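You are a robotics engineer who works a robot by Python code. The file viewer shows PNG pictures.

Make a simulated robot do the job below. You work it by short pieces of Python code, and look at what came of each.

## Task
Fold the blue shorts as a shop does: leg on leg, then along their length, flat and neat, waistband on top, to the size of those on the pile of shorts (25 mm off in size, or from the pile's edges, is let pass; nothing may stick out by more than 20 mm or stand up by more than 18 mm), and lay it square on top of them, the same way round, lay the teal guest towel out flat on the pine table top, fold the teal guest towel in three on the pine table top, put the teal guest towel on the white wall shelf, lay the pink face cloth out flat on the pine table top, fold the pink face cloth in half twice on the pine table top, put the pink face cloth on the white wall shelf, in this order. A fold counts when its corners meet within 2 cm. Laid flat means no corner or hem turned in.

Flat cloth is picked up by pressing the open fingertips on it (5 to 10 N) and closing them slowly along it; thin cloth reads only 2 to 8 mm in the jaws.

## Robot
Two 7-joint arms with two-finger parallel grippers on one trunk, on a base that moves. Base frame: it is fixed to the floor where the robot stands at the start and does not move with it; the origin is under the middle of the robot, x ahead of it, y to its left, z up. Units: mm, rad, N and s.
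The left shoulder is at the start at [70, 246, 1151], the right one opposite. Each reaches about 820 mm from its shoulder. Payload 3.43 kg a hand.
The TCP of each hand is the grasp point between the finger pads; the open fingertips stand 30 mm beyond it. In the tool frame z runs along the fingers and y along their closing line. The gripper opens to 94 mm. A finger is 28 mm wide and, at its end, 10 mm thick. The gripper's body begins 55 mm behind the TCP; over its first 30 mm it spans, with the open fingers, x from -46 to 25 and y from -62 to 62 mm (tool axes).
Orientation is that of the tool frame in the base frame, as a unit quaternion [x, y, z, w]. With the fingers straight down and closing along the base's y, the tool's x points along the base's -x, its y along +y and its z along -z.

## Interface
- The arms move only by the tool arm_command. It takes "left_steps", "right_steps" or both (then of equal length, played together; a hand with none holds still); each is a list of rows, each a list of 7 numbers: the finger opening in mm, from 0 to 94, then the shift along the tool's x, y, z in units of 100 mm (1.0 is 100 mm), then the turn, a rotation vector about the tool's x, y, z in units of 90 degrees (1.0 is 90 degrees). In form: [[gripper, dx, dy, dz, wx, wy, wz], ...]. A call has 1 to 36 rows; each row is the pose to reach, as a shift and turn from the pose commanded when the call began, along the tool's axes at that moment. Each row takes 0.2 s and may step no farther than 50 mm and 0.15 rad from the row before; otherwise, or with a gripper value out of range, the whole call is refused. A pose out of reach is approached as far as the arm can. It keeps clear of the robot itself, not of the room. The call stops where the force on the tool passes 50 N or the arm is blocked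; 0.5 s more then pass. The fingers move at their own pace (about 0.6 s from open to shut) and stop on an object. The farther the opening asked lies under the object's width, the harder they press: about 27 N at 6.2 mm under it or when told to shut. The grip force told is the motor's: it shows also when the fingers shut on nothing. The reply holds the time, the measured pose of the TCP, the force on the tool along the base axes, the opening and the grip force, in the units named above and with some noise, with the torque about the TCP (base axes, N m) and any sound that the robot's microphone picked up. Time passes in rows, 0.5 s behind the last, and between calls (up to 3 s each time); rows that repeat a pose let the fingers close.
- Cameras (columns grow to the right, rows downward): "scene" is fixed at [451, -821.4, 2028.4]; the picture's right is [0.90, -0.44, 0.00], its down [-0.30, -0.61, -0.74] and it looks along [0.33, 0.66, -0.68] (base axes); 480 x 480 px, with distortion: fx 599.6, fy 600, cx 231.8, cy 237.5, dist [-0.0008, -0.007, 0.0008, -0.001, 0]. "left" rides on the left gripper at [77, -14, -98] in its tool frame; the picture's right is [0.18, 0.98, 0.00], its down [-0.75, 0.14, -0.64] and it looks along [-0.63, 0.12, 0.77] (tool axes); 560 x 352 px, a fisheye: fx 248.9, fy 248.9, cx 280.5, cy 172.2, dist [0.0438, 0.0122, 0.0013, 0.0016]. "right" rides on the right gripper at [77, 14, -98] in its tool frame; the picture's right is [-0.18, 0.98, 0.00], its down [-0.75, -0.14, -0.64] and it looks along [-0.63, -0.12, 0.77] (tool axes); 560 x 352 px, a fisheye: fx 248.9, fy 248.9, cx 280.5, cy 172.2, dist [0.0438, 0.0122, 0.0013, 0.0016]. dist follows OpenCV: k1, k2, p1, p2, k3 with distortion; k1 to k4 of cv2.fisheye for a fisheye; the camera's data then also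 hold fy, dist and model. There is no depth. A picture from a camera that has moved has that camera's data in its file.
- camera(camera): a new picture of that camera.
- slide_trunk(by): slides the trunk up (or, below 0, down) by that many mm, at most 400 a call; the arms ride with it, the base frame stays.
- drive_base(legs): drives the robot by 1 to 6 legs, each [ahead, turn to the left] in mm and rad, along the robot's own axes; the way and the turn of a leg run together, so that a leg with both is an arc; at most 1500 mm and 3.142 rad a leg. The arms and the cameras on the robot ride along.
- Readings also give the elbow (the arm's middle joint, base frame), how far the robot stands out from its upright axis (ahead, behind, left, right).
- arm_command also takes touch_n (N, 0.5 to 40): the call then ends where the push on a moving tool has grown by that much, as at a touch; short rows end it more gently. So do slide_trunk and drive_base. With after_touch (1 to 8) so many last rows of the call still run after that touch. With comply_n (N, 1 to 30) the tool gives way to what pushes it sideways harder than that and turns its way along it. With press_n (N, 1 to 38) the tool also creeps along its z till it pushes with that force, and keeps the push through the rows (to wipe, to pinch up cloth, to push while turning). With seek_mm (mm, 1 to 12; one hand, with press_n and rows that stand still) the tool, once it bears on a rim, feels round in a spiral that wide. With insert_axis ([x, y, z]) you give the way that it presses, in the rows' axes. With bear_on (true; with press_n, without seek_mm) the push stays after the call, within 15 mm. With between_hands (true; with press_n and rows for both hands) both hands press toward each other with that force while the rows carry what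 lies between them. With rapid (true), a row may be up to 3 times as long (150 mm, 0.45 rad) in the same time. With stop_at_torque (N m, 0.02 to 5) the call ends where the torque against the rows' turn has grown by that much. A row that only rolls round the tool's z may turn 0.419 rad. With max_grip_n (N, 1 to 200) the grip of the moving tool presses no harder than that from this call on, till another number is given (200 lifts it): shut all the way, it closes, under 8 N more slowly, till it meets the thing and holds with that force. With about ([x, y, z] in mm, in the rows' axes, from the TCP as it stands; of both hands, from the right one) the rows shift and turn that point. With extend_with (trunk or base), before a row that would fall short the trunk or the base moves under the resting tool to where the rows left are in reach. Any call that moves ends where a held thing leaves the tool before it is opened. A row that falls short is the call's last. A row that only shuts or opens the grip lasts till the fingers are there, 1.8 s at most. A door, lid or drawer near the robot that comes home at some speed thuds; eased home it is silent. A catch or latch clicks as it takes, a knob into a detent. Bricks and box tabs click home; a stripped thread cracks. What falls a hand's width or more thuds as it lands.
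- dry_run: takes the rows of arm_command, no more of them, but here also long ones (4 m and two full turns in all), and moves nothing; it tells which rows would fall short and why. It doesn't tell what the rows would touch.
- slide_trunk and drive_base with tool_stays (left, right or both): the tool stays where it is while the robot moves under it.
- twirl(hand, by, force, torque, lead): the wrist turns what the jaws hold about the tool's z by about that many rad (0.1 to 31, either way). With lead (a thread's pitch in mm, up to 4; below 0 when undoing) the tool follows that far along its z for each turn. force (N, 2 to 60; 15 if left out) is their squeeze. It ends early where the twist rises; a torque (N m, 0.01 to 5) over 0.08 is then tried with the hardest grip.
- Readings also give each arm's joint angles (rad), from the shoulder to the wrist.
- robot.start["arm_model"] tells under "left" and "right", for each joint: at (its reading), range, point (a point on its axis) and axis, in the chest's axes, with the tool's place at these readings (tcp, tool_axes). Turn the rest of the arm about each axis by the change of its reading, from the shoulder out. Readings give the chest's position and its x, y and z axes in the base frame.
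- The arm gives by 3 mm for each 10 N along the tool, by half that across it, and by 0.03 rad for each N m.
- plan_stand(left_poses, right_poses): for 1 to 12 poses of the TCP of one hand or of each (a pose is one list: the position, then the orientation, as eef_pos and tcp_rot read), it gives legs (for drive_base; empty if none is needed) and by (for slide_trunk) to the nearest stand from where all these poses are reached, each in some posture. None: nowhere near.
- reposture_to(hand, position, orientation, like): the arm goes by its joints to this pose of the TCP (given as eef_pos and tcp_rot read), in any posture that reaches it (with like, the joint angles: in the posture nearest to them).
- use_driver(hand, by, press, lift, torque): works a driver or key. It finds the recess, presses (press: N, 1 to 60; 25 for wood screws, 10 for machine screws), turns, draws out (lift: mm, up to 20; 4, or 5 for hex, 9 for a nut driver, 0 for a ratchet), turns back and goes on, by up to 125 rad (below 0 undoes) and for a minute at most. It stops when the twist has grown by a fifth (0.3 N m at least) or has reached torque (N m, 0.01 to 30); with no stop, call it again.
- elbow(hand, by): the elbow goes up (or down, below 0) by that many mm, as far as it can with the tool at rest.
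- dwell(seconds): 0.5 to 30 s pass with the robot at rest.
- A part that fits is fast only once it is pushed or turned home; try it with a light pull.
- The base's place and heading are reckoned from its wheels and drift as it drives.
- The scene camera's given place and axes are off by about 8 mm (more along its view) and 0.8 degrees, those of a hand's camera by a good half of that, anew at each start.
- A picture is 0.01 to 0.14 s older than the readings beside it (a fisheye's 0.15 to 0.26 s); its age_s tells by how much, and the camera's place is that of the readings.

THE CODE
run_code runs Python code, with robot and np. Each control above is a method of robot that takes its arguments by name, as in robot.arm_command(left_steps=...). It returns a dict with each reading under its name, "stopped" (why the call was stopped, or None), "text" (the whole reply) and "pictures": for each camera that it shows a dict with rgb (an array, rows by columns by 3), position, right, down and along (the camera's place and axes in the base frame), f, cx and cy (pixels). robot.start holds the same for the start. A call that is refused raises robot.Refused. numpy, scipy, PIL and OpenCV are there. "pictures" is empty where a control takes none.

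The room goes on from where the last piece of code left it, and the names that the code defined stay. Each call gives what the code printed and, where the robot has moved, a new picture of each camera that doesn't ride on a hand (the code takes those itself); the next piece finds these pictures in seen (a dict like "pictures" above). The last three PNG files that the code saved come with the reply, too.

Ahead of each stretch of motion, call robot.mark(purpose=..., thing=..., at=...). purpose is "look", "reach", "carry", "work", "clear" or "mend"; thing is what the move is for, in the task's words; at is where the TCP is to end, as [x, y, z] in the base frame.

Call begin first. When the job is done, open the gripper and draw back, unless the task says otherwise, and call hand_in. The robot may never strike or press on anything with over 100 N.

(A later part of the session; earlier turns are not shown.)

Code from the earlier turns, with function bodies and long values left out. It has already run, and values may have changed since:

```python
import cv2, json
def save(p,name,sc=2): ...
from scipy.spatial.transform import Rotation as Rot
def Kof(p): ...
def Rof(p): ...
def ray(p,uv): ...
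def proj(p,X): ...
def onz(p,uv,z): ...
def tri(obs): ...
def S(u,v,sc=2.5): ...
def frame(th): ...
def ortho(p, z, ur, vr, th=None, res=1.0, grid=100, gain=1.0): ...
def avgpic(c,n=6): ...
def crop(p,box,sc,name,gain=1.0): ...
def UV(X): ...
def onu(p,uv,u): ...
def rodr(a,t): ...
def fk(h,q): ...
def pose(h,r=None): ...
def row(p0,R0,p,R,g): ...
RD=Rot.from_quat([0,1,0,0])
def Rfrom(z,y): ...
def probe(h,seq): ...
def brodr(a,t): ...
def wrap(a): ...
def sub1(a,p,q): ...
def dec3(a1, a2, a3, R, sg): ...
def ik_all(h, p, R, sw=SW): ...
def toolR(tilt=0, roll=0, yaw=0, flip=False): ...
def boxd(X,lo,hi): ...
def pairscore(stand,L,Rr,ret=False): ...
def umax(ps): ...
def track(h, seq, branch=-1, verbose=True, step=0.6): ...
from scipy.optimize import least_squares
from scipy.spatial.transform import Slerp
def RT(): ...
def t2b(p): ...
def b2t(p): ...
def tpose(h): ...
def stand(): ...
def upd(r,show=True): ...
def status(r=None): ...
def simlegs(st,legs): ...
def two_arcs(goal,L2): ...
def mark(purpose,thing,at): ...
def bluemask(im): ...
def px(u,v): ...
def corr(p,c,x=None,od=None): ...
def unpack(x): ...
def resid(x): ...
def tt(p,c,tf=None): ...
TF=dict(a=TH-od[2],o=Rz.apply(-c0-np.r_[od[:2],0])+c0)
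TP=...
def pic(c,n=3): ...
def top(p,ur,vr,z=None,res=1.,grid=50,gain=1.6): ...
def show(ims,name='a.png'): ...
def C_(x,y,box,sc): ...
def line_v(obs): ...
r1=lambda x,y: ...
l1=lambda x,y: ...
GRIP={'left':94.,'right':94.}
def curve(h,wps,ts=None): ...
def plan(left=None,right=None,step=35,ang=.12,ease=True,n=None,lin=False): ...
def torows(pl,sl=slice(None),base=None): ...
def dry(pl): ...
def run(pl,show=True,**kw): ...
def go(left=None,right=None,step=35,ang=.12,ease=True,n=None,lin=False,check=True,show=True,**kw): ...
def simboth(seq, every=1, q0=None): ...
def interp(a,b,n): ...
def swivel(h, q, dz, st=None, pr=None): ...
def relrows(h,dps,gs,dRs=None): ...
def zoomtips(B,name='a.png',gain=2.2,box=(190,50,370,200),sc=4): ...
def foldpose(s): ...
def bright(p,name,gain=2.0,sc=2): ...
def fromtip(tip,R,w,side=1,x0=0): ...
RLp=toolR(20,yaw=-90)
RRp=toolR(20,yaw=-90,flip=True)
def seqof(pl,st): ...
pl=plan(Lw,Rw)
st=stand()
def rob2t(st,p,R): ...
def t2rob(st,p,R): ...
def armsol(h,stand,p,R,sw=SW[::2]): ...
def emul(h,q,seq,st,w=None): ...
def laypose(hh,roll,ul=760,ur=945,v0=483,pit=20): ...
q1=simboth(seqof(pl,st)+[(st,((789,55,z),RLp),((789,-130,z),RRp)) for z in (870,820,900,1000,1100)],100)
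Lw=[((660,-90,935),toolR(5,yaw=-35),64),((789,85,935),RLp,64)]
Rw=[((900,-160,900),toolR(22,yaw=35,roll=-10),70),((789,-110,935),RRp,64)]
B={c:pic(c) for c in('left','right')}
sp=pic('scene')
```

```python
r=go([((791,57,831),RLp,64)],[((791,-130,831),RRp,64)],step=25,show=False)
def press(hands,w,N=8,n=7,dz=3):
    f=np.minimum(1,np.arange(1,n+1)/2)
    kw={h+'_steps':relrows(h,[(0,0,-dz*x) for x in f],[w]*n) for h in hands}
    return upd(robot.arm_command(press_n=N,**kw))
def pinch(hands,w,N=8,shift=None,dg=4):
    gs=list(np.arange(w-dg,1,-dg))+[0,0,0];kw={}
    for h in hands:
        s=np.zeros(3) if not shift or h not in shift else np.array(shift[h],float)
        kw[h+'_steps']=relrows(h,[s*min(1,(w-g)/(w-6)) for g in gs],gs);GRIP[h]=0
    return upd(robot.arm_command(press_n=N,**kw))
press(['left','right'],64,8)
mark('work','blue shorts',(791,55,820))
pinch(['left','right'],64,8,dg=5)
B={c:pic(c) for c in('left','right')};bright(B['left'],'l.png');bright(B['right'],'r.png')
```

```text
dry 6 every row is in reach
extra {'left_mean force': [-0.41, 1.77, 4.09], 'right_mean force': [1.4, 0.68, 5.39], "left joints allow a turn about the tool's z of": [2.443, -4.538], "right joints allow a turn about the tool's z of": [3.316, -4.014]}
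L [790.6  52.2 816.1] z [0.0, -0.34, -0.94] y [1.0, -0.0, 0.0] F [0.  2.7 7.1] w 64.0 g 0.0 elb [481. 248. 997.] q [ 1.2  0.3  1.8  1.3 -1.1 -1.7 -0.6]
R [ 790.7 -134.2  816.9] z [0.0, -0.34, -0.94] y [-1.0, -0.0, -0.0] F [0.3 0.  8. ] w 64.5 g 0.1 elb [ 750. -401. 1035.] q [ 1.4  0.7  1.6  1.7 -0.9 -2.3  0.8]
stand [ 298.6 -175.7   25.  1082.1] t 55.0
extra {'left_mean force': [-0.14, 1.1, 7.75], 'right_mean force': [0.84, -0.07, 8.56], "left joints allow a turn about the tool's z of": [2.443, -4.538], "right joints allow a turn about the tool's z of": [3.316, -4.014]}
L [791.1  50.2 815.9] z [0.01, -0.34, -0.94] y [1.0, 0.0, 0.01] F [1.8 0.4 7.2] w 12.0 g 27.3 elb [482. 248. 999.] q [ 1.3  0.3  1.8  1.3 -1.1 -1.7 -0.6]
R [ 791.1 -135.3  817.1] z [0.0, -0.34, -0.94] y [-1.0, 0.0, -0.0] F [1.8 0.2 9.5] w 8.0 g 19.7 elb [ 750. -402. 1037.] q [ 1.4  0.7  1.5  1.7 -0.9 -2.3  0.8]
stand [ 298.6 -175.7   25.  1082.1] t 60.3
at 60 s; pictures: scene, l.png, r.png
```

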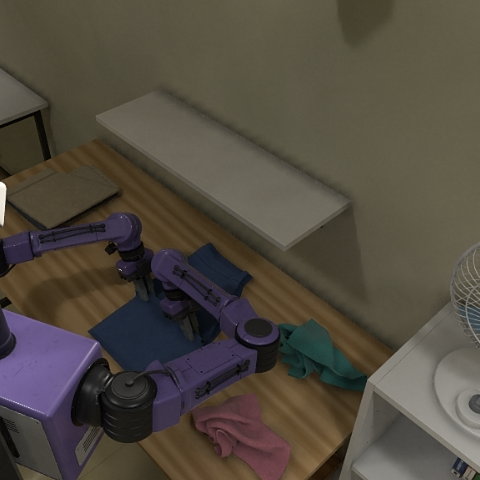

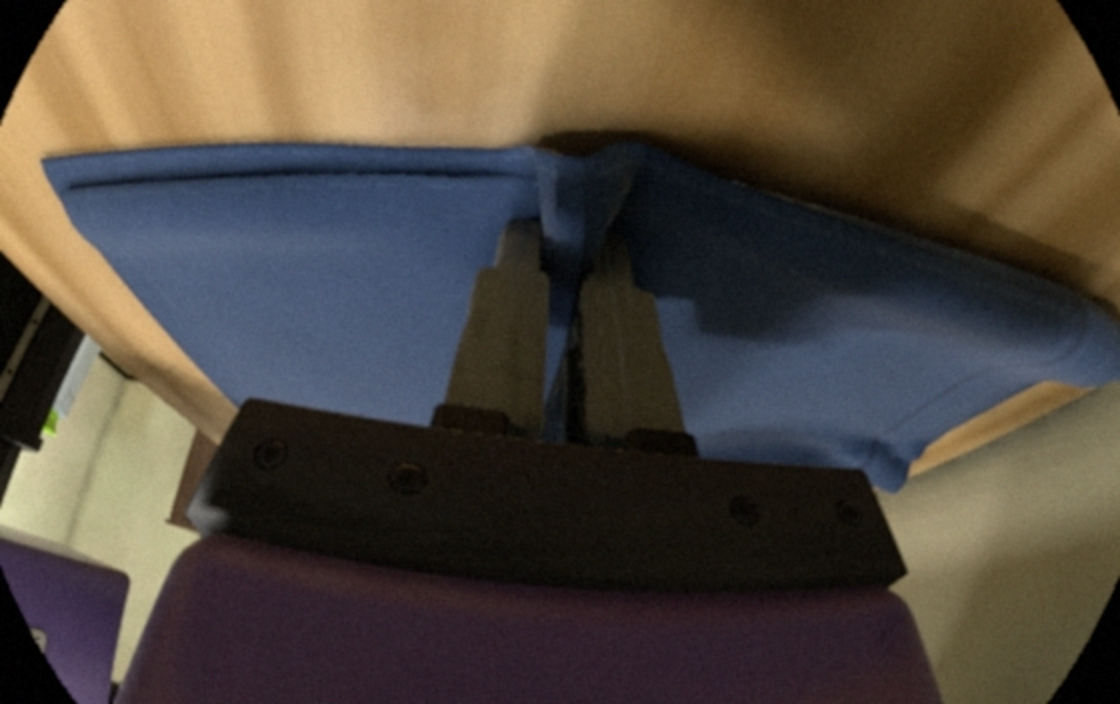

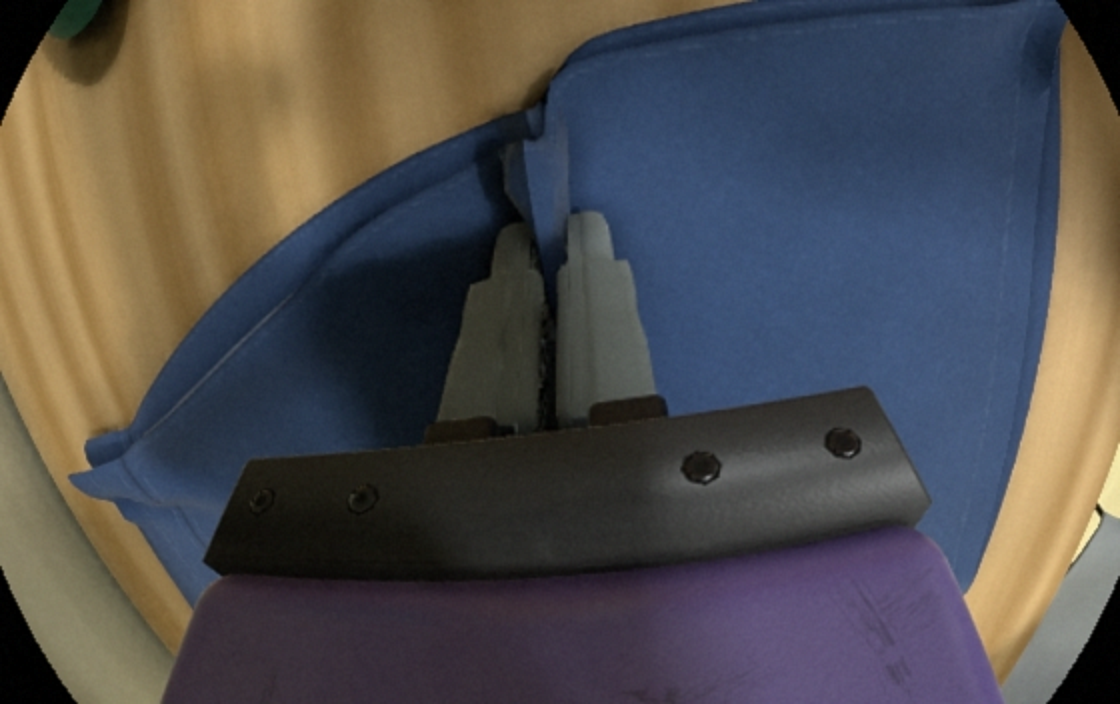

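```python
mark('carry','blue shorts',(791,52,1100))
r=go([((791,51,910),RLp,0)],[((791,-136,910),RRp,0)],step=18)
B={c:pic(c) for c in('left','right')};bright(B['left'],'l.png');bright(B['right'],'r.png')
sp=pic('scene',3);crop(sp,(80,210,290,420),4,'a.png',2.2)
```

```text
dry 7 every row is in reach
extra {"left joints allow a turn about the tool's z of": [2.793, -4.538], "right joints allow a turn about the tool's z of": [3.316, -4.189]}
L [791.7  51.4 905.5] z [-0.0, -0.35, -0.94] y [1.0, 0.0, -0.01] F [-0.3 -0.1 -0.7] w 12.0 g 25.9 elb [ 489.  255. 1045.] q [ 1.4  0.3  1.8  1.3 -0.9 -1.9 -0.5]
R [ 791.1 -135.8  905.8] z [-0.0, -0.35, -0.94] y [-1.0, 0.0, 0.0] F [ 0.9  0.  -0.5] w 7.8 g 20.0 elb [ 754. -403. 1099.] q [ 1.7  0.7  1.5  1.8 -0.6 -2.4  0.9]
stand [ 298.6 -175.7   25.  1081.6] t 62.2
at 63 s; pictures: scene, l.png, r.png, a.png
```

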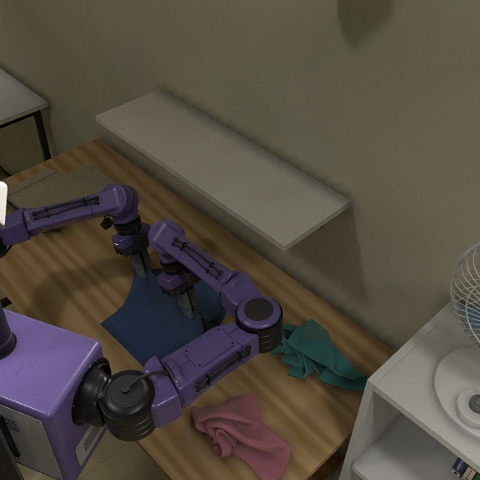

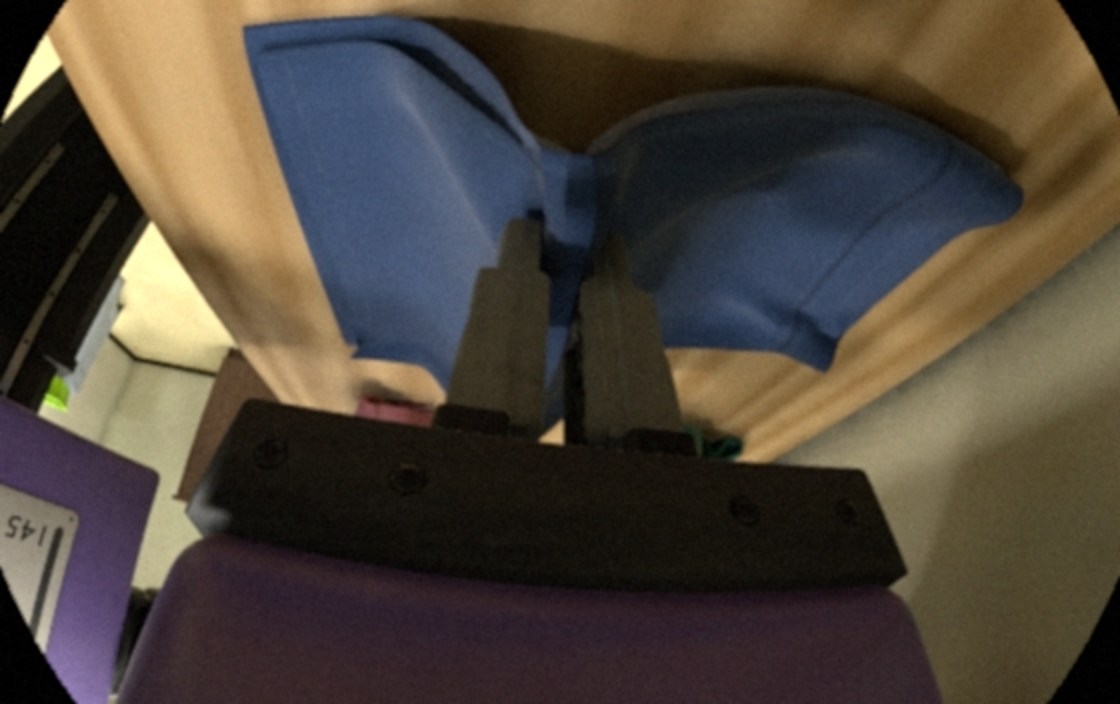

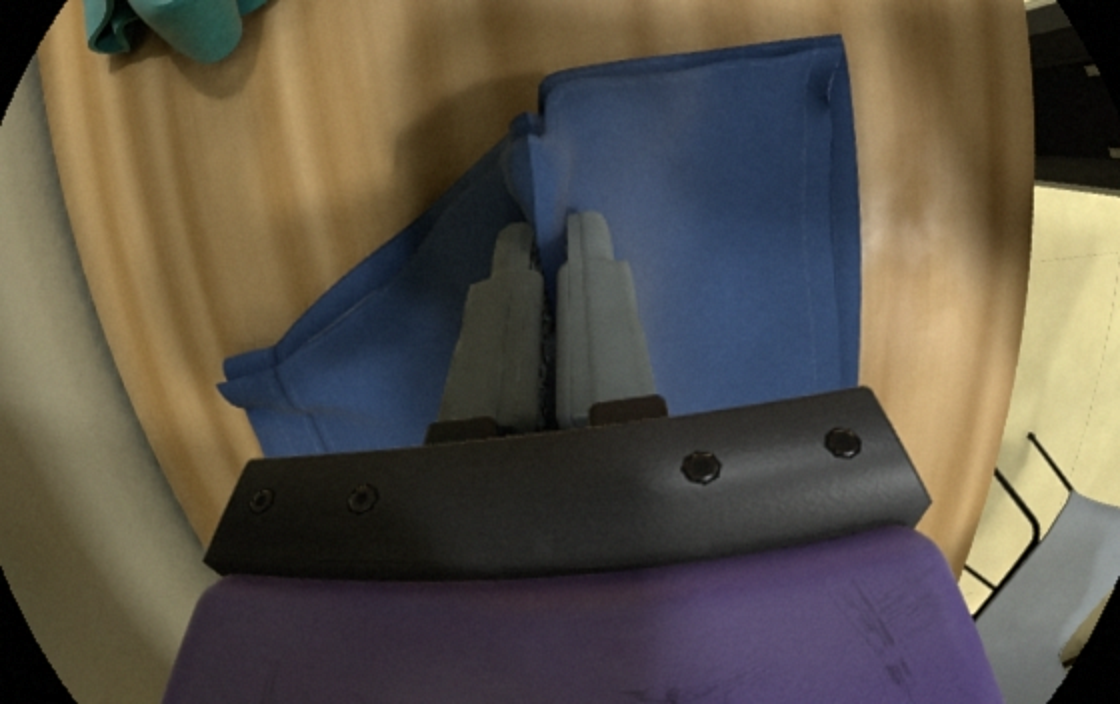

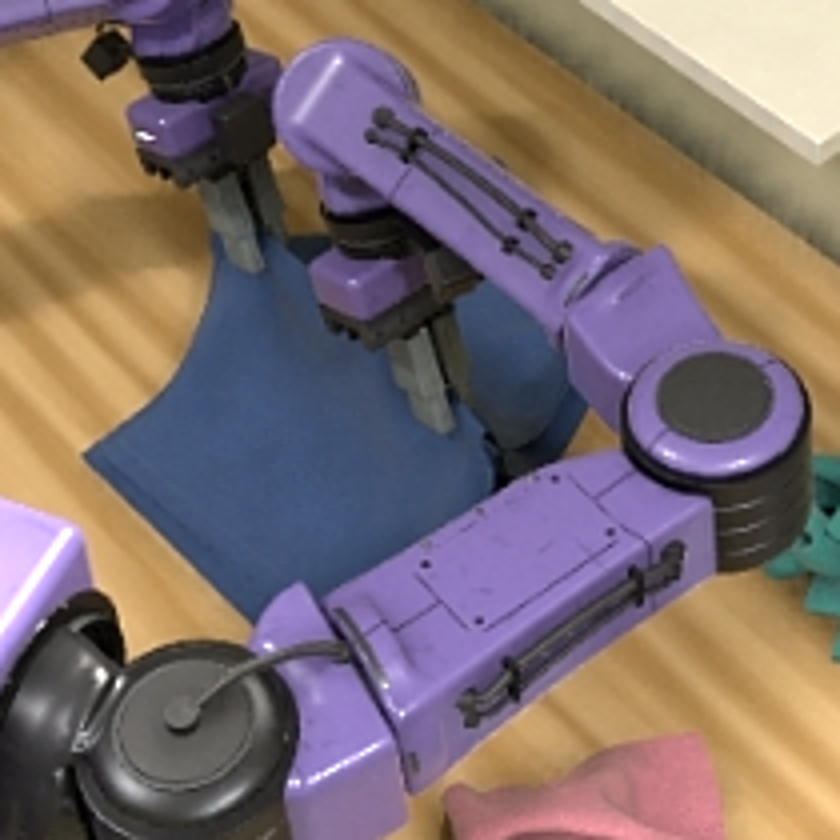

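```python
mark('carry','blue shorts',(760,725,1090))
r=go([((791,51,1112),RLp,0)],[((791,-136,1112),RRp,0)],step=22)
def turn_str_arc(goal,L3,L1=0):
    s=stand();tot=np.radians(goal[2]-s[2])
    f=lambda x:[[L1,x[1]],[x[0],0],[L3,tot-x[1]]]
    a0=wrap(np.arctan2(goal[1]-s[1],goal[0]-s[0])-np.radians(s[2]))
    d=np.hypot(goal[1]-s[1],goal[0]-s[0])
    if L3<0: a0=wrap(a0+np.pi);d=-d
    r=least_squares(lambda x:np.array(simlegs(s,f(x))[:2])-goal[:2],[d,a0]);return [[float(a),float(b)] for a,b in f(r.x)]
legs=turn_str_arc((322,232,40),45);print(legs,[np.round(simlegs(stand(),legs[:i])) for i in(1,2,3)])
B={c:pic(c) for c in('left','right')};bright(B['left'],'l.png');bright(B['right'],'r.png')
sp=pic('scene',3);crop(sp,(60,170,290,400),4,'a.png',2.2)
```

```text
dry 12 every row is in reach
extra {"left joints allow a turn about the tool's z of": [3.316, -4.014], "right joints allow a turn about the tool's z of": [3.316, -4.014]}
L [ 791.   51. 1112.] z [0.0, -0.34, -0.94] y [1.0, 0.0, 0.0] F [-0.2 -0.4 -2. ] w 12.0 g 26.6 elb [ 499.  223. 1163.] q [ 1.8  0.2  1.8  1.  -0.4 -2.2 -0.2]
R [ 790.7 -136.7 1112.4] z [0.0, -0.34, -0.94] y [-1.0, -0.0, -0.0] F [ 0.5  0.3 -1.8] w 7.8 g 19.8 elb [ 692. -393. 1262.] q [ 2.4  0.5  1.1  1.6  0.  -2.5  0.8]
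stand [ 298.6 -175.7   25.  1081.7] t 66.5
[[0.0, 1.1219254544926947], [368.2804092478833, 0.0], [45.0, -0.8599349903699538]] [array([ 299., -176.,   89.]), array([303., 193.,  89.]), array([322., 232.,  40.])]
at 68 s; pictures: scene, l.png, r.png, a.png
```

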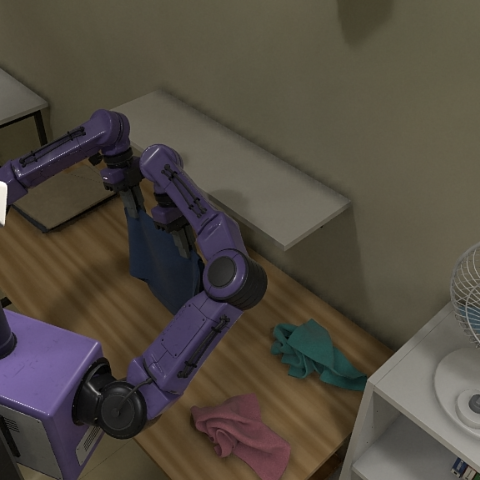

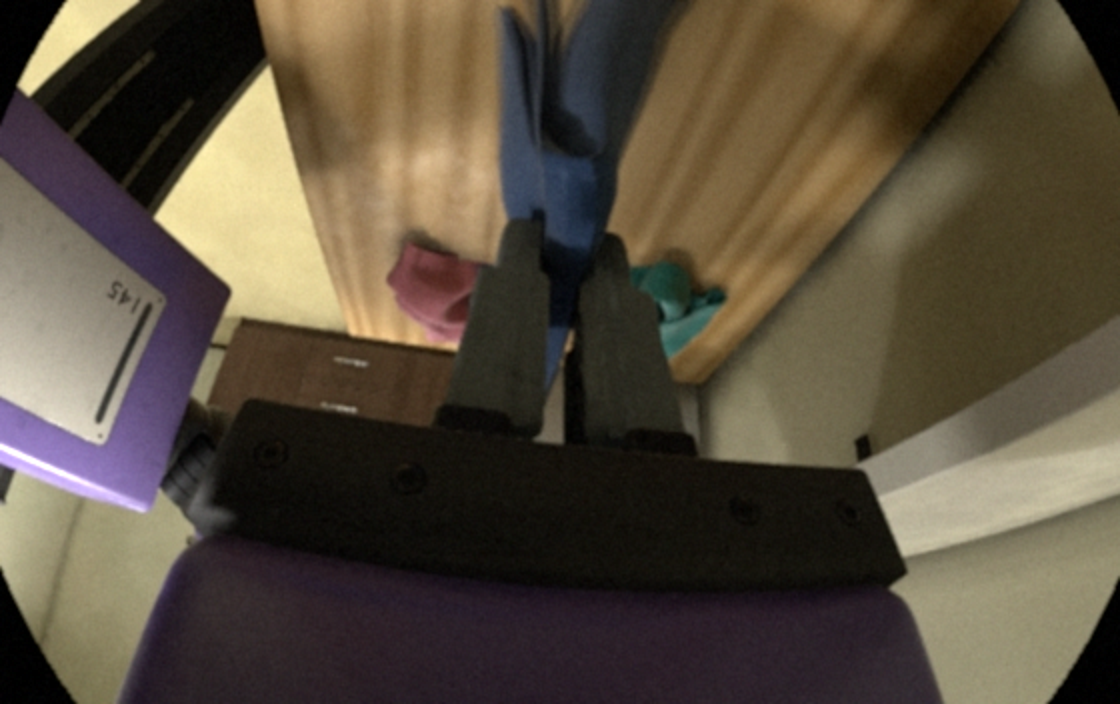

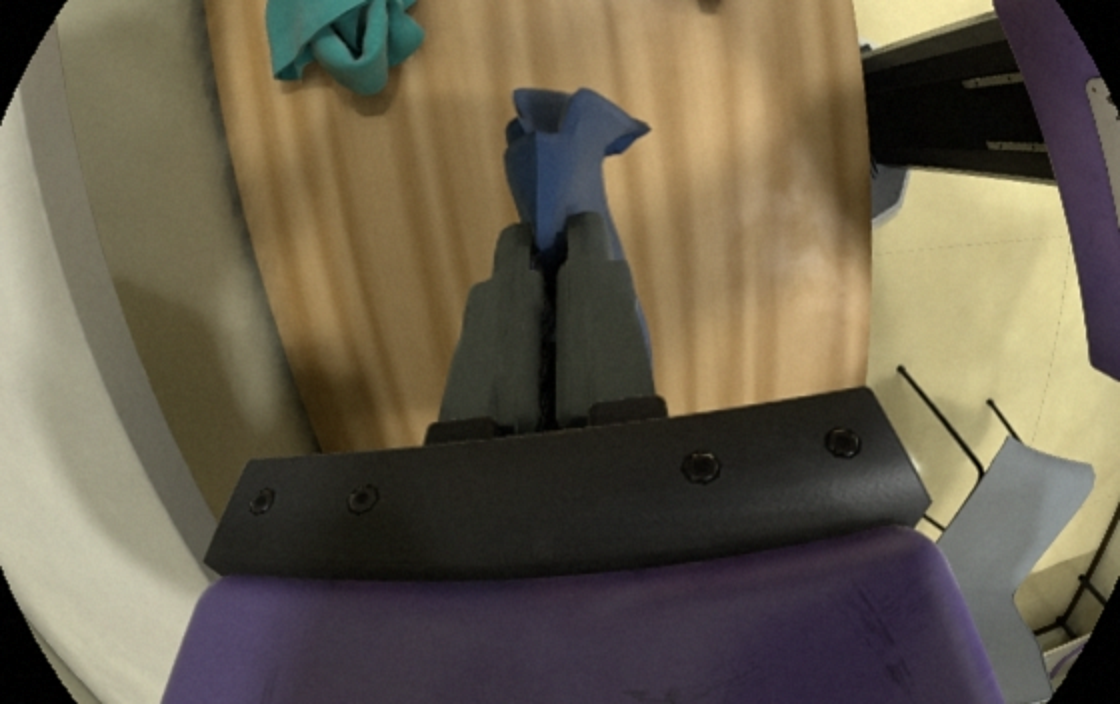

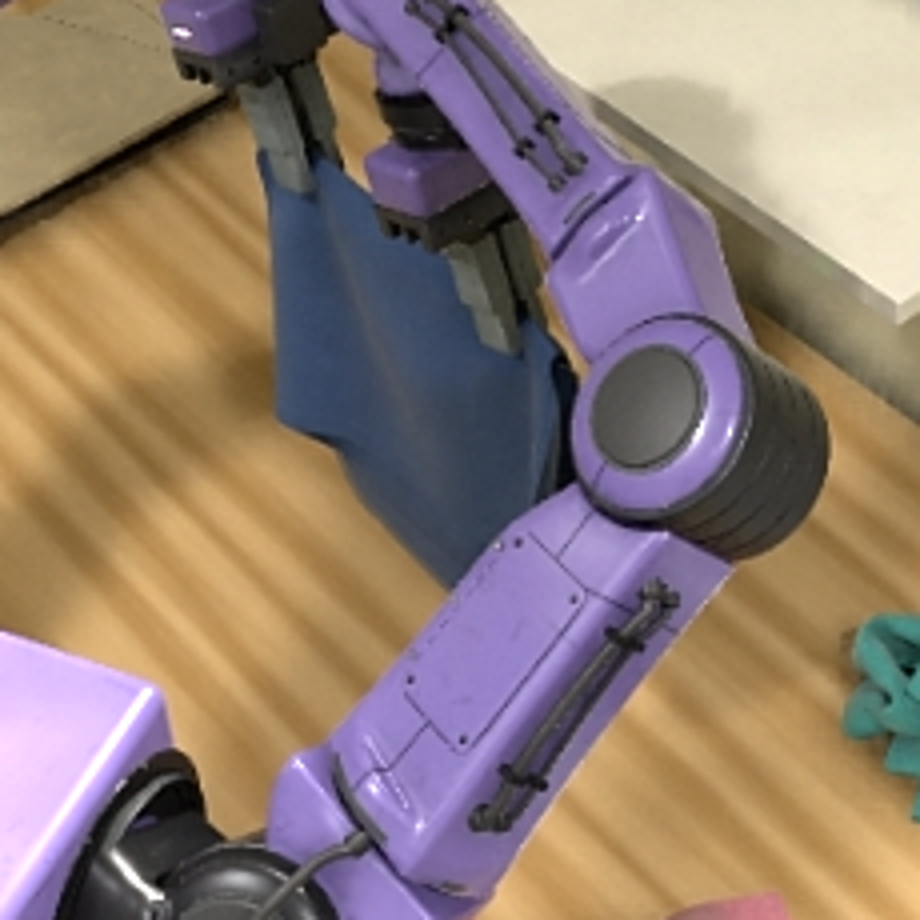

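```python
print('chair feet',onz(B['right'],[S(901,369,2),S(990,401,2)],0),'seat',onz(B['right'],[S(1008,437,2),S(1092,465,2)],450))
for z in (150,250,350):
    X=onz(B['right'],[S(907,172,2),S(900,205,2),S(876,222,2)],z);print(z,[t2rob(stand(),x,RD)[0] for x in X])
crop(B['right'],(400,0,560,220),5,'a.png',1.5)
crop(sp,(0,330,240,480),4,'b.png',2.5)
```

```text
chair feet [[ -52.8  492.7    0. ]
 [-442.1  674.4    0. ]] seat [[ -78.   470.3  450. ]
 [-445.9  642.5  450. ]]
150 [array([-190.4,  184.5,  150. ]), array([-137.6,  243.9,  150. ]), array([-60.9, 246.6, 150. ])]
250 [array([-132.6,  148.6,  250. ]), array([-84.7, 202.4, 250. ]), array([-15.1, 204.9, 250. ])]
350 [array([-74.8, 112.6, 350. ]), array([-31.8, 161. , 350. ]), array([ 30.7, 163.2, 350. ])]
at 68 s; pictures: a.png, b.png
```

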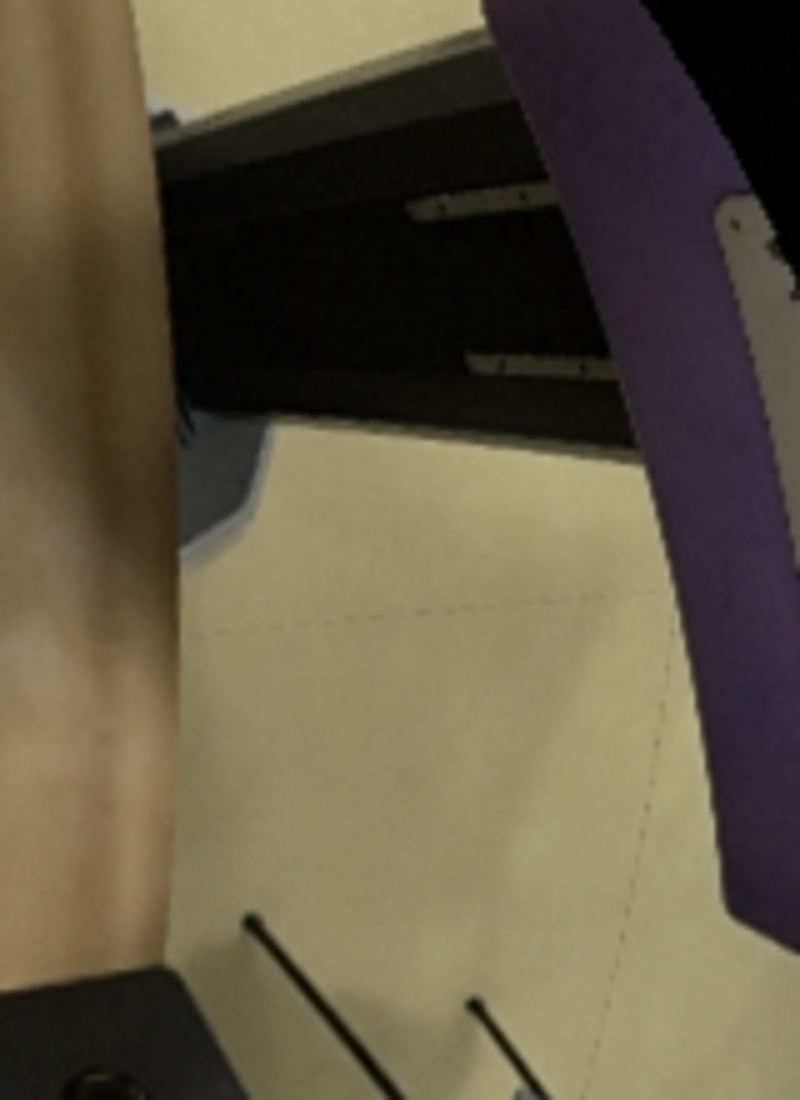

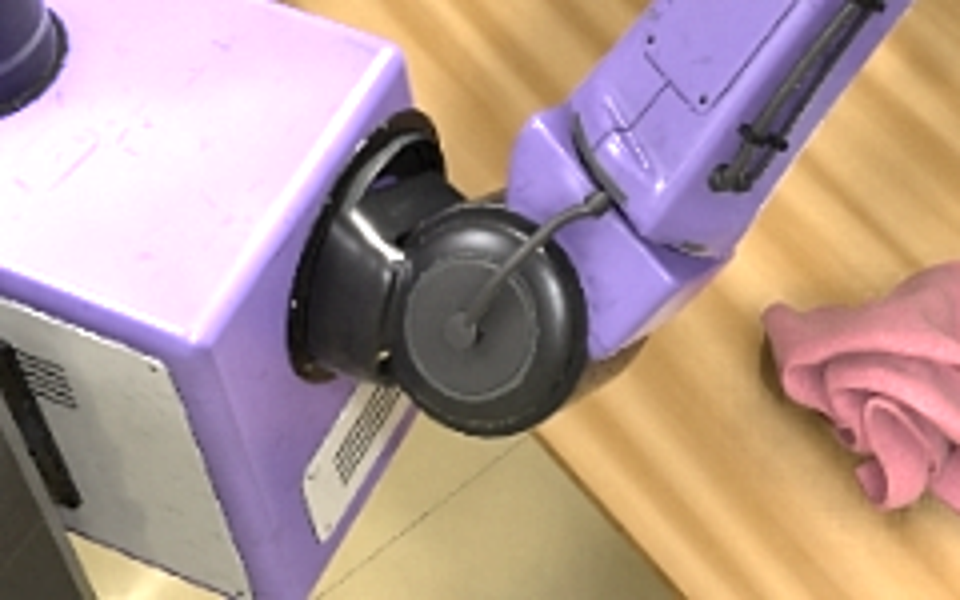

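```python
upd(robot.drive_base(legs=legs))
B={c:pic(c) for c in('left','right')};bright(B['left'],'l.png');bright(B['right'],'r.png')
show([top(B['left'],(480,1160),(200,850),z=779),top(B['right'],(480,1160),(-300,500),z=779)])
```

```text
L [ 762.5  559.3 1112. ] z [0.08, -0.33, -0.94] y [0.97, 0.23, -0.0] F [-0.4 -0.3 -1.9] w 7.3 g 14.2 elb [ 439.  661. 1164.] q [ 1.8  0.2  1.8  1.  -0.4 -2.2 -0.2]
R [ 804.   376.  1112.5] z [0.08, -0.33, -0.94] y [-0.98, -0.22, -0.0] F [ 0.6  0.3 -1. ] w 6.9 g 16.9 elb [ 765.  104. 1264.] q [ 2.4  0.5  1.1  1.6  0.  -2.5  0.7]
stand [ 329.4  229.9   37.8 1081.7] t 76.9
at 78 s; pictures: scene, l.png, r.png, a.png
```

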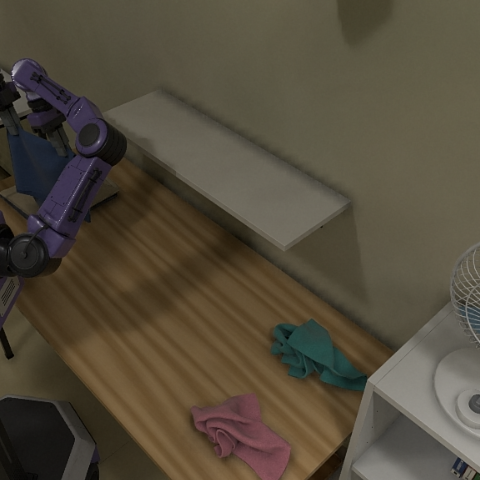

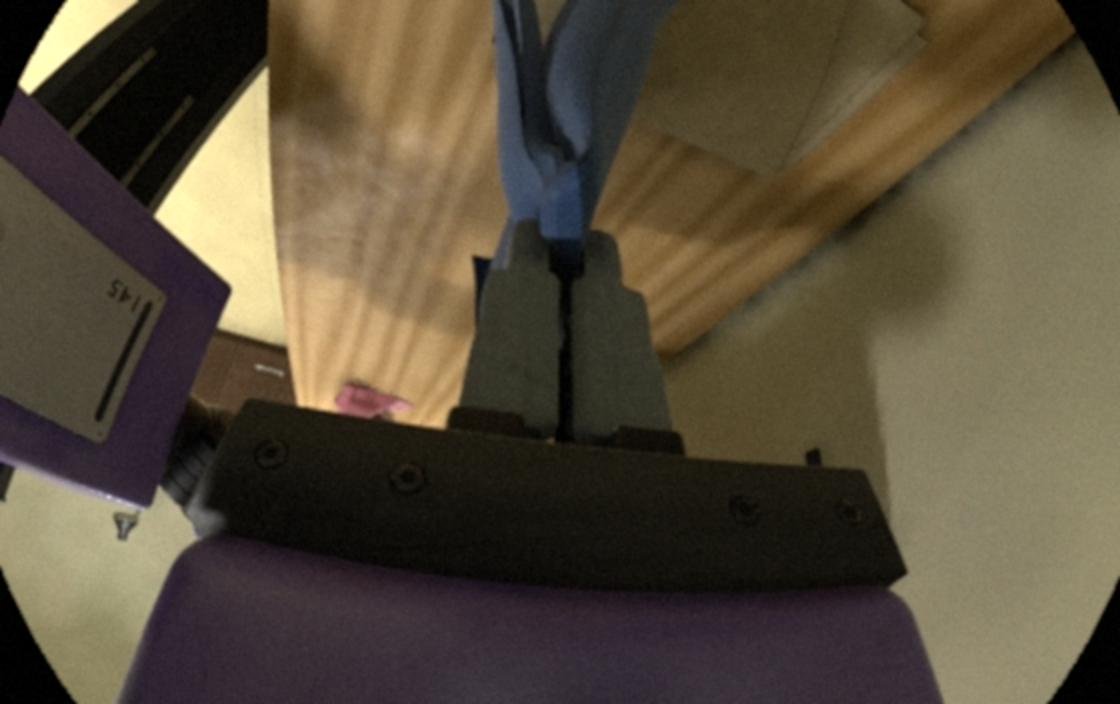

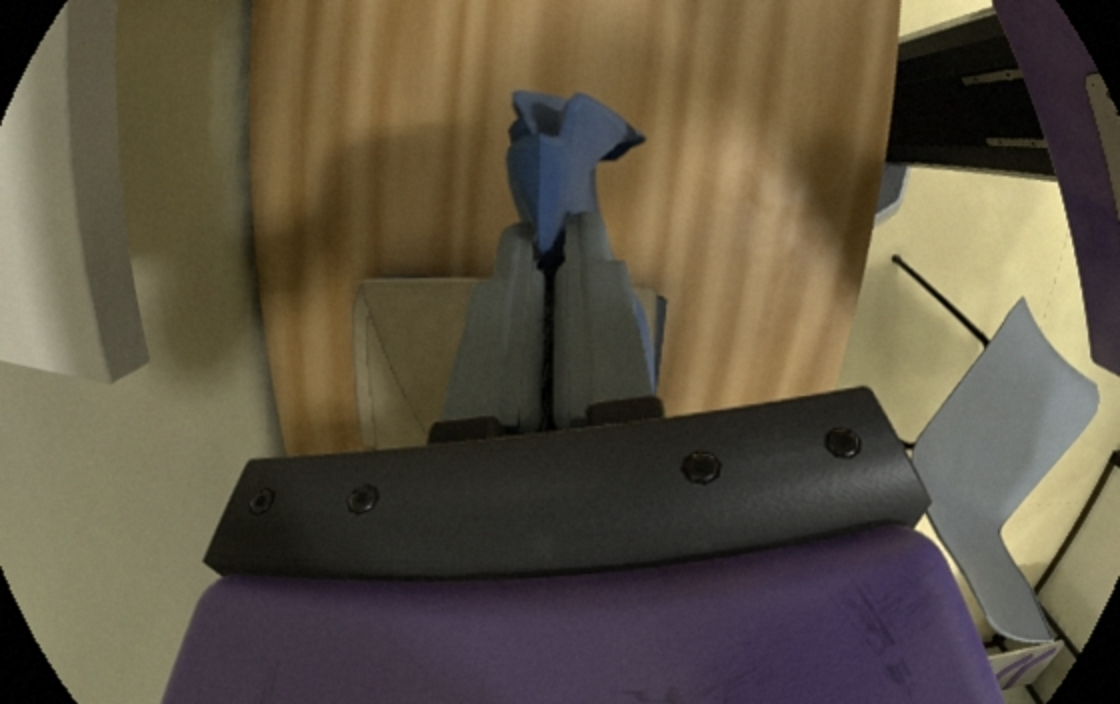

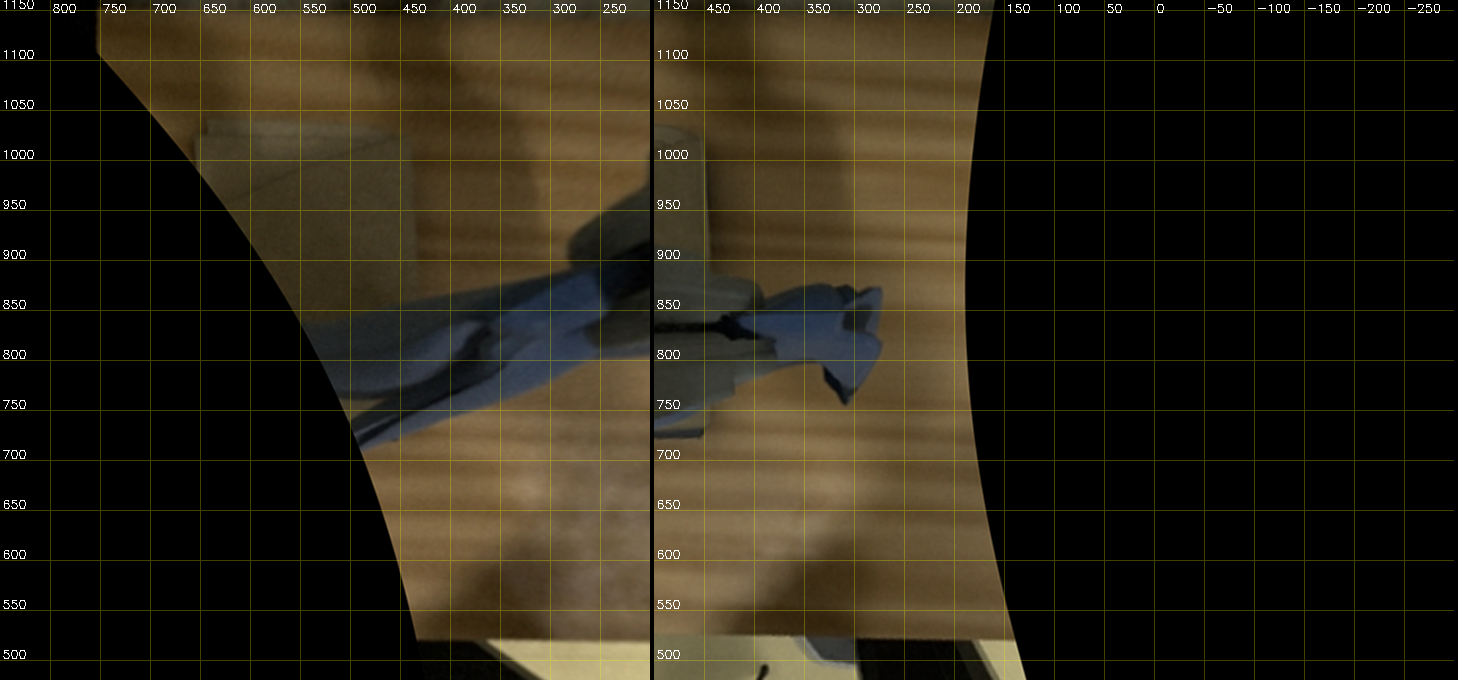

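```python
show([top(TP['S'],(680,1060),(400,780),z=802,res=.8,gain=1.9),top(B['left'],(680,1060),(400,780),z=802,res=.8,gain=3),top(B['right'],(680,1060),(400,780),z=802,res=.8,gain=2.5)])
def edgeu(p,u0,vs,z=779,half=25):
    out=[]
    for v in vs:
        im=ortho(p,z,(u0-half,u0+half),(v-10,v+10),th=0,res=.5,grid=0).astype(float)+1
        if im.min()<3: continue
        s=((im[...,0]-im[...,1])/im.sum(-1)).mean(1);s=cv2.GaussianBlur(s[:,None],(0,0),3)[:,0];g=np.abs(np.gradient(s));i=g.argmax();out.append((v,round(u0+half-i*.5,1)))
    return out
for k,p,vs in [('S',TP['S'],range(-300,301,150)),('L0',TP['L0'],range(-450,751,200)),('R0',TP['R0'],range(-450,301,150)),('R1',TP['R1'],range(300,751,150)),('L1',TP['L1'],range(350,751,100)),('l',B['left'],range(-100,401,100)),('r',B['right'],range(200,801,100))]:
    print(k,edgeu(p,515,vs))
sp=pic('scene',3);crop(sp,(0,50,150,250),5,'b.png',2.2)
zoomtips(B,'c.png',box=(200,0,380,160))
```

```text
S [(-300, np.float64(504.0)), (-150, np.float64(505.0)), (0, np.float64(507.5)), (150, np.float64(508.5))]
L0 [(-450, np.float64(505.5)), (-250, np.float64(506.0)), (-50, np.float64(506.5)), (150, np.float64(510.0)), (350, np.float64(509.5)), (550, np.float64(507.0))]
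R0 [(-450, np.float64(501.5)), (-300, np.float64(503.0)), (-150, np.float64(504.5)), (0, np.float64(506.0)), (150, np.float64(506.5)), (300, np.float64(503.5))]
R1 [(300, np.float64(516.5)), (450, np.float64(516.0)), (600, np.float64(517.5)), (750, np.float64(518.5))]
L1 [(350, np.float64(513.0)), (450, np.float64(510.0)), (550, np.float64(516.0)), (650, np.float64(513.0)), (750, np.float64(516.5))]
l [(-100, np.float64(514.0)), (0, np.float64(515.5)), (100, np.float64(517.5)), (200, np.float64(520.0)), (300, np.float64(521.0))]
r [(500, np.float64(526.5)), (600, np.float64(512.0)), (700, np.float64(520.0)), (800, np.float64(536.5))]
at 79 s; pictures: a.png, b.png, c.png
```

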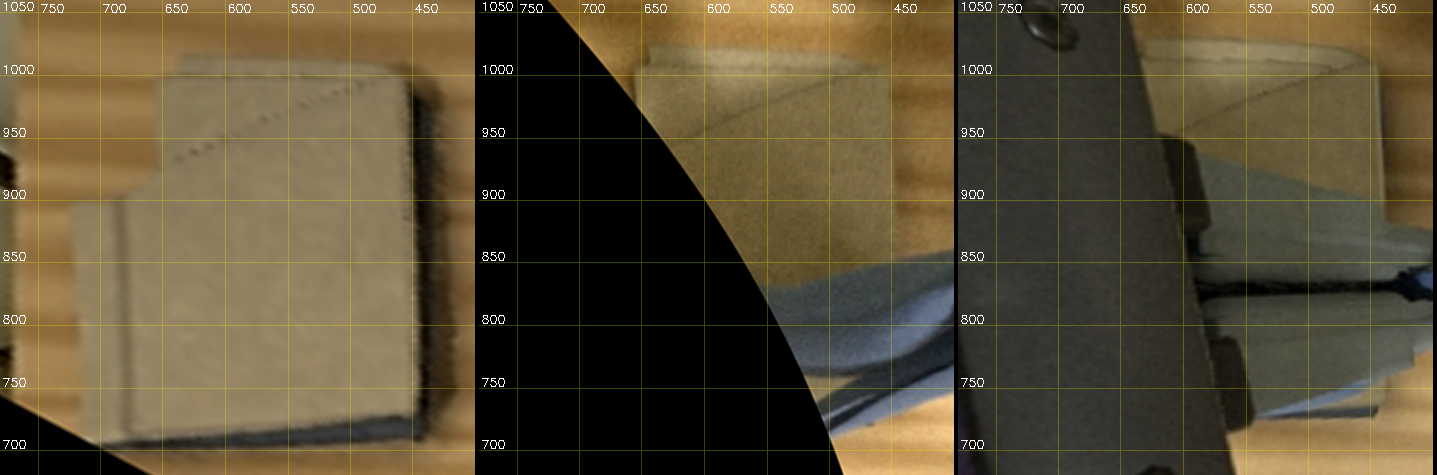

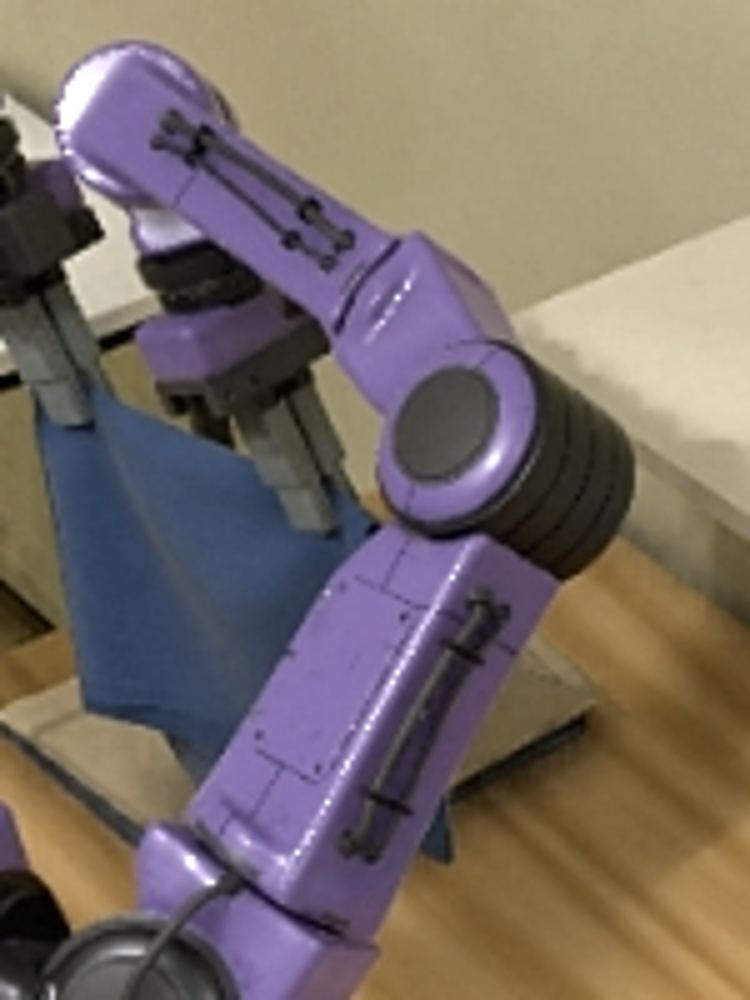

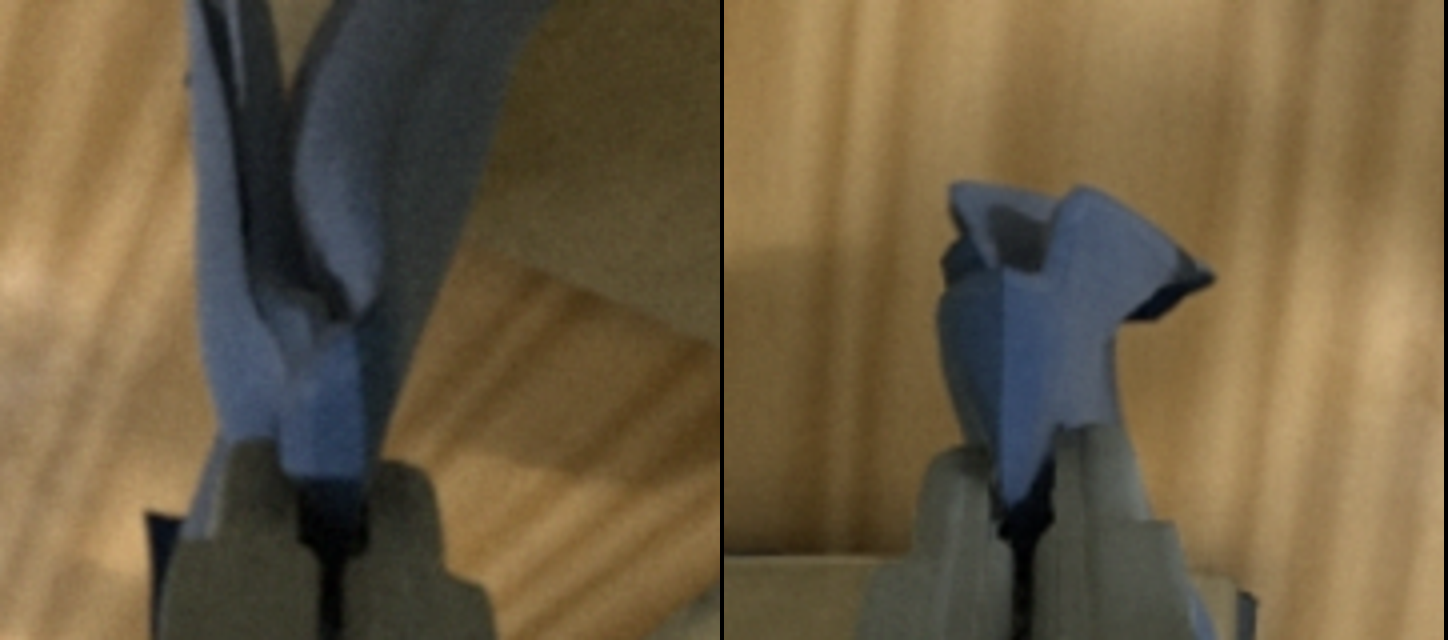

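```python
def shiftTF(du,dv,dth=0,c=(800,0)):
    # things are seen at true+(du,dv), turned by dth (deg) about c
    global TF
    c=np.array([c[0],c[1],0.]);pb=t2b(c+np.array([du,dv,0]));a=TF['a']+np.radians(dth)
    TF=dict(a=a,o=pb-Rot.from_euler('z',a).apply(c))
shiftTF(11,-14,-.4,(860,560))
def laypose(hh,roll,dv=0,dz=0):
    out=[]
    for u,v0,fl in((772,467,False),(958.5,478,True)):
        R=toolR(20,roll=roll,yaw=2.5,flip=fl);out.append((np.array([u-(hh+dv)*.044,v0+hh+dv,812+hh+dz])-R.apply([0,0,30]),R))
    return out
# rigid swing of the fold line about the vertical
def swing(a,b,n):
    out=[];ma=(a[0][0]+a[1][0])/2;mb=(b[0][0]+b[1][0])/2;da=a[1][0]-a[0][0];db=b[1][0]-b[0][0]
    aa=np.arctan2(da[1],da[0]);ab=aa+wrap(np.arctan2(db[1],db[0])-aa)
    for t in np.arange(1,n+1)/n:
        m=ma+(mb-ma)*t;an=aa+(ab-aa)*t;L=np.hypot(*da[:2])*(1-t)+np.hypot(*db[:2])*t;d=np.array([L*np.cos(an),L*np.sin(an),da[2]*(1-t)+db[2]*t])
        out.append([(m+sg*d/2,Slerp([0,1],Rot.concatenate([a[i][1],b[i][1]]))(t)) for i,sg in((0,-1),(1,1))])
    return out
a=[tpose('left'),tpose('right')];b=laypose(262,48,0,10);W=swing(a,b,6)
st=stand();print(st)
simboth([(st,*w) for w in W]+[(st,*laypose(hh,50+5*(1-hh/265))) for hh in (220,180,140,100,60,30,0)],1)
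pl=plan([w[0] for w in W],[w[1] for w in W],step=28,ang=.1);dry(pl)
```

```text
(np.float64(320.60286788005874), np.float64(240.13183176500823), np.float64(38.16601096451069), 1081.7)
0 gap 85 | l shelf 245 mg 0.73 err 0 E [ 396.  696. 1164.] | r shelf 81 mg 0.40 err 0 E [ 774.  140. 1228.]
1 gap 87 | l shelf 264 mg 0.80 err 0 E [ 371.  712. 1167.] | r shelf 81 mg 0.50 err 0 E [ 787.  167. 1188.]
2 gap 87 | l shelf 276 mg 0.87 err 0 E [ 356.  719. 1173.] | r shelf 89 mg 0.70 err 0 E [ 789.  195. 1153.]
3 gap 86 | l shelf 280 mg 0.89 err 0 E [ 352.  718. 1182.] | r shelf 86 mg 0.65 err 0 E [ 782.  222. 1132.]
4 gap 83 | l shelf 275 mg 0.85 err 0 E [ 360.  710. 1191.] | r shelf 78 mg 0.56 err 0 E [ 766.  251. 1123.]
5 gap 64 | l shelf 252 mg 0.76 err 0 E [ 379.  693. 1199.] | r shelf 89 mg 0.33 err 0 E [ 722.  301. 1130.]
6 gap 77 | l shelf 213 mg 0.68 err 0 E [ 399.  682. 1191.] | r shelf 33 mg 0.57 err 0 E [ 785.  226. 1072.]
7 gap 78 | l shelf 194 mg 0.59 err 0 E [ 421.  665. 1183.] | r shelf 19 mg 0.58 err 0 E [ 803.  176. 1043.]
8 gap 78 | l shelf 184 mg 0.47 err 0 E [ 446.  642. 1172.] | r shelf 24 mg 0.59 err 0 E [ 809.  129. 1020.]
9 gap 78 | l shelf 190 mg 0.34 err 0 E [ 470.  613. 1155.] | r shelf 41 mg 0.59 err 0 E [ 808.   85. 1003.]
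10 gap 78 | l shelf 207 mg 0.20 err 0 E [ 491.  579. 1133.] | r shelf 79 mg 0.59 err 0 E [801.  44. 992.]
11 gap 78 | l shelf 223 mg 0.08 err 0 E [ 503.  550. 1112.] | r shelf 110 mg 0.60 err 0 E [793.  16. 988.]
12 gap 77 | l shelf 241 mg 0.01 err 0 E [ 509.  530. 1070.] | r shelf 132 mg 0.61 err 0 E [784.  -8. 986.]
dry 19 every row is in reach
at 79 s; pictures: scene
```

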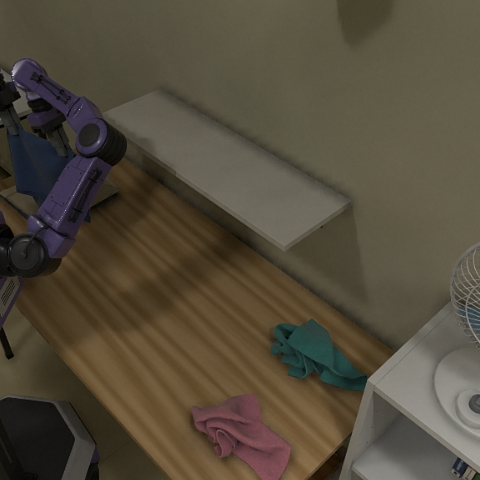

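```python
def laypose(hh,roll,dv=0,dz=0):
    out=[]
    for u,v0,fl,pit in((772,467,False,20),(958.5,478,True,27)):
        R=toolR(pit,roll=roll,yaw=2.5,flip=fl);out.append((np.array([u-(hh+dv)*.044,v0+hh+dv,812+hh+dz])-R.apply([0,0,30]),R))
    return out
b=laypose(258,48,0,16);W=swing(a,b,6)
mark('carry','blue shorts',b[0][0])
r=go([w[0] for w in W],[w[1] for w in W],step=26,ang=.1)
B={c:pic(c) for c in('left','right')};bright(B['left'],'l.png');bright(B['right'],'r.png')
sp=pic('scene',3);crop(sp,(0,50,150,250),5,'b.png',2.2)
```

```text
dry 19 every row is in reach
extra {"left joints allow a turn about the tool's z of": [2.967, -2.094], "right joints allow a turn about the tool's z of": [4.363, -1.745]}
L [ 751.2  704.4 1104.2] z [0.31, 0.71, -0.63] y [-0.03, 0.67, 0.74] F [ 0.6 -2.4 -2. ] w 6.9 g 12.7 elb [ 380.  693. 1204.] q [ 2.   0.4  1.4  1.5 -1.4 -2.   1. ]
R [ 933.6  716.  1102.9] z [0.42, 0.68, -0.6] y [0.03, -0.67, -0.74] F [-0.3 -2.4 -2.4] w 6.2 g 15.1 elb [ 749.  282. 1120.] q [ 1.7  0.   1.9  0.7 -1.8 -1.2 -1.3]
stand [ 320.6  240.1   38.2 1082.3] t 83.5
at 85 s; pictures: scene, l.png, r.png, b.png
```

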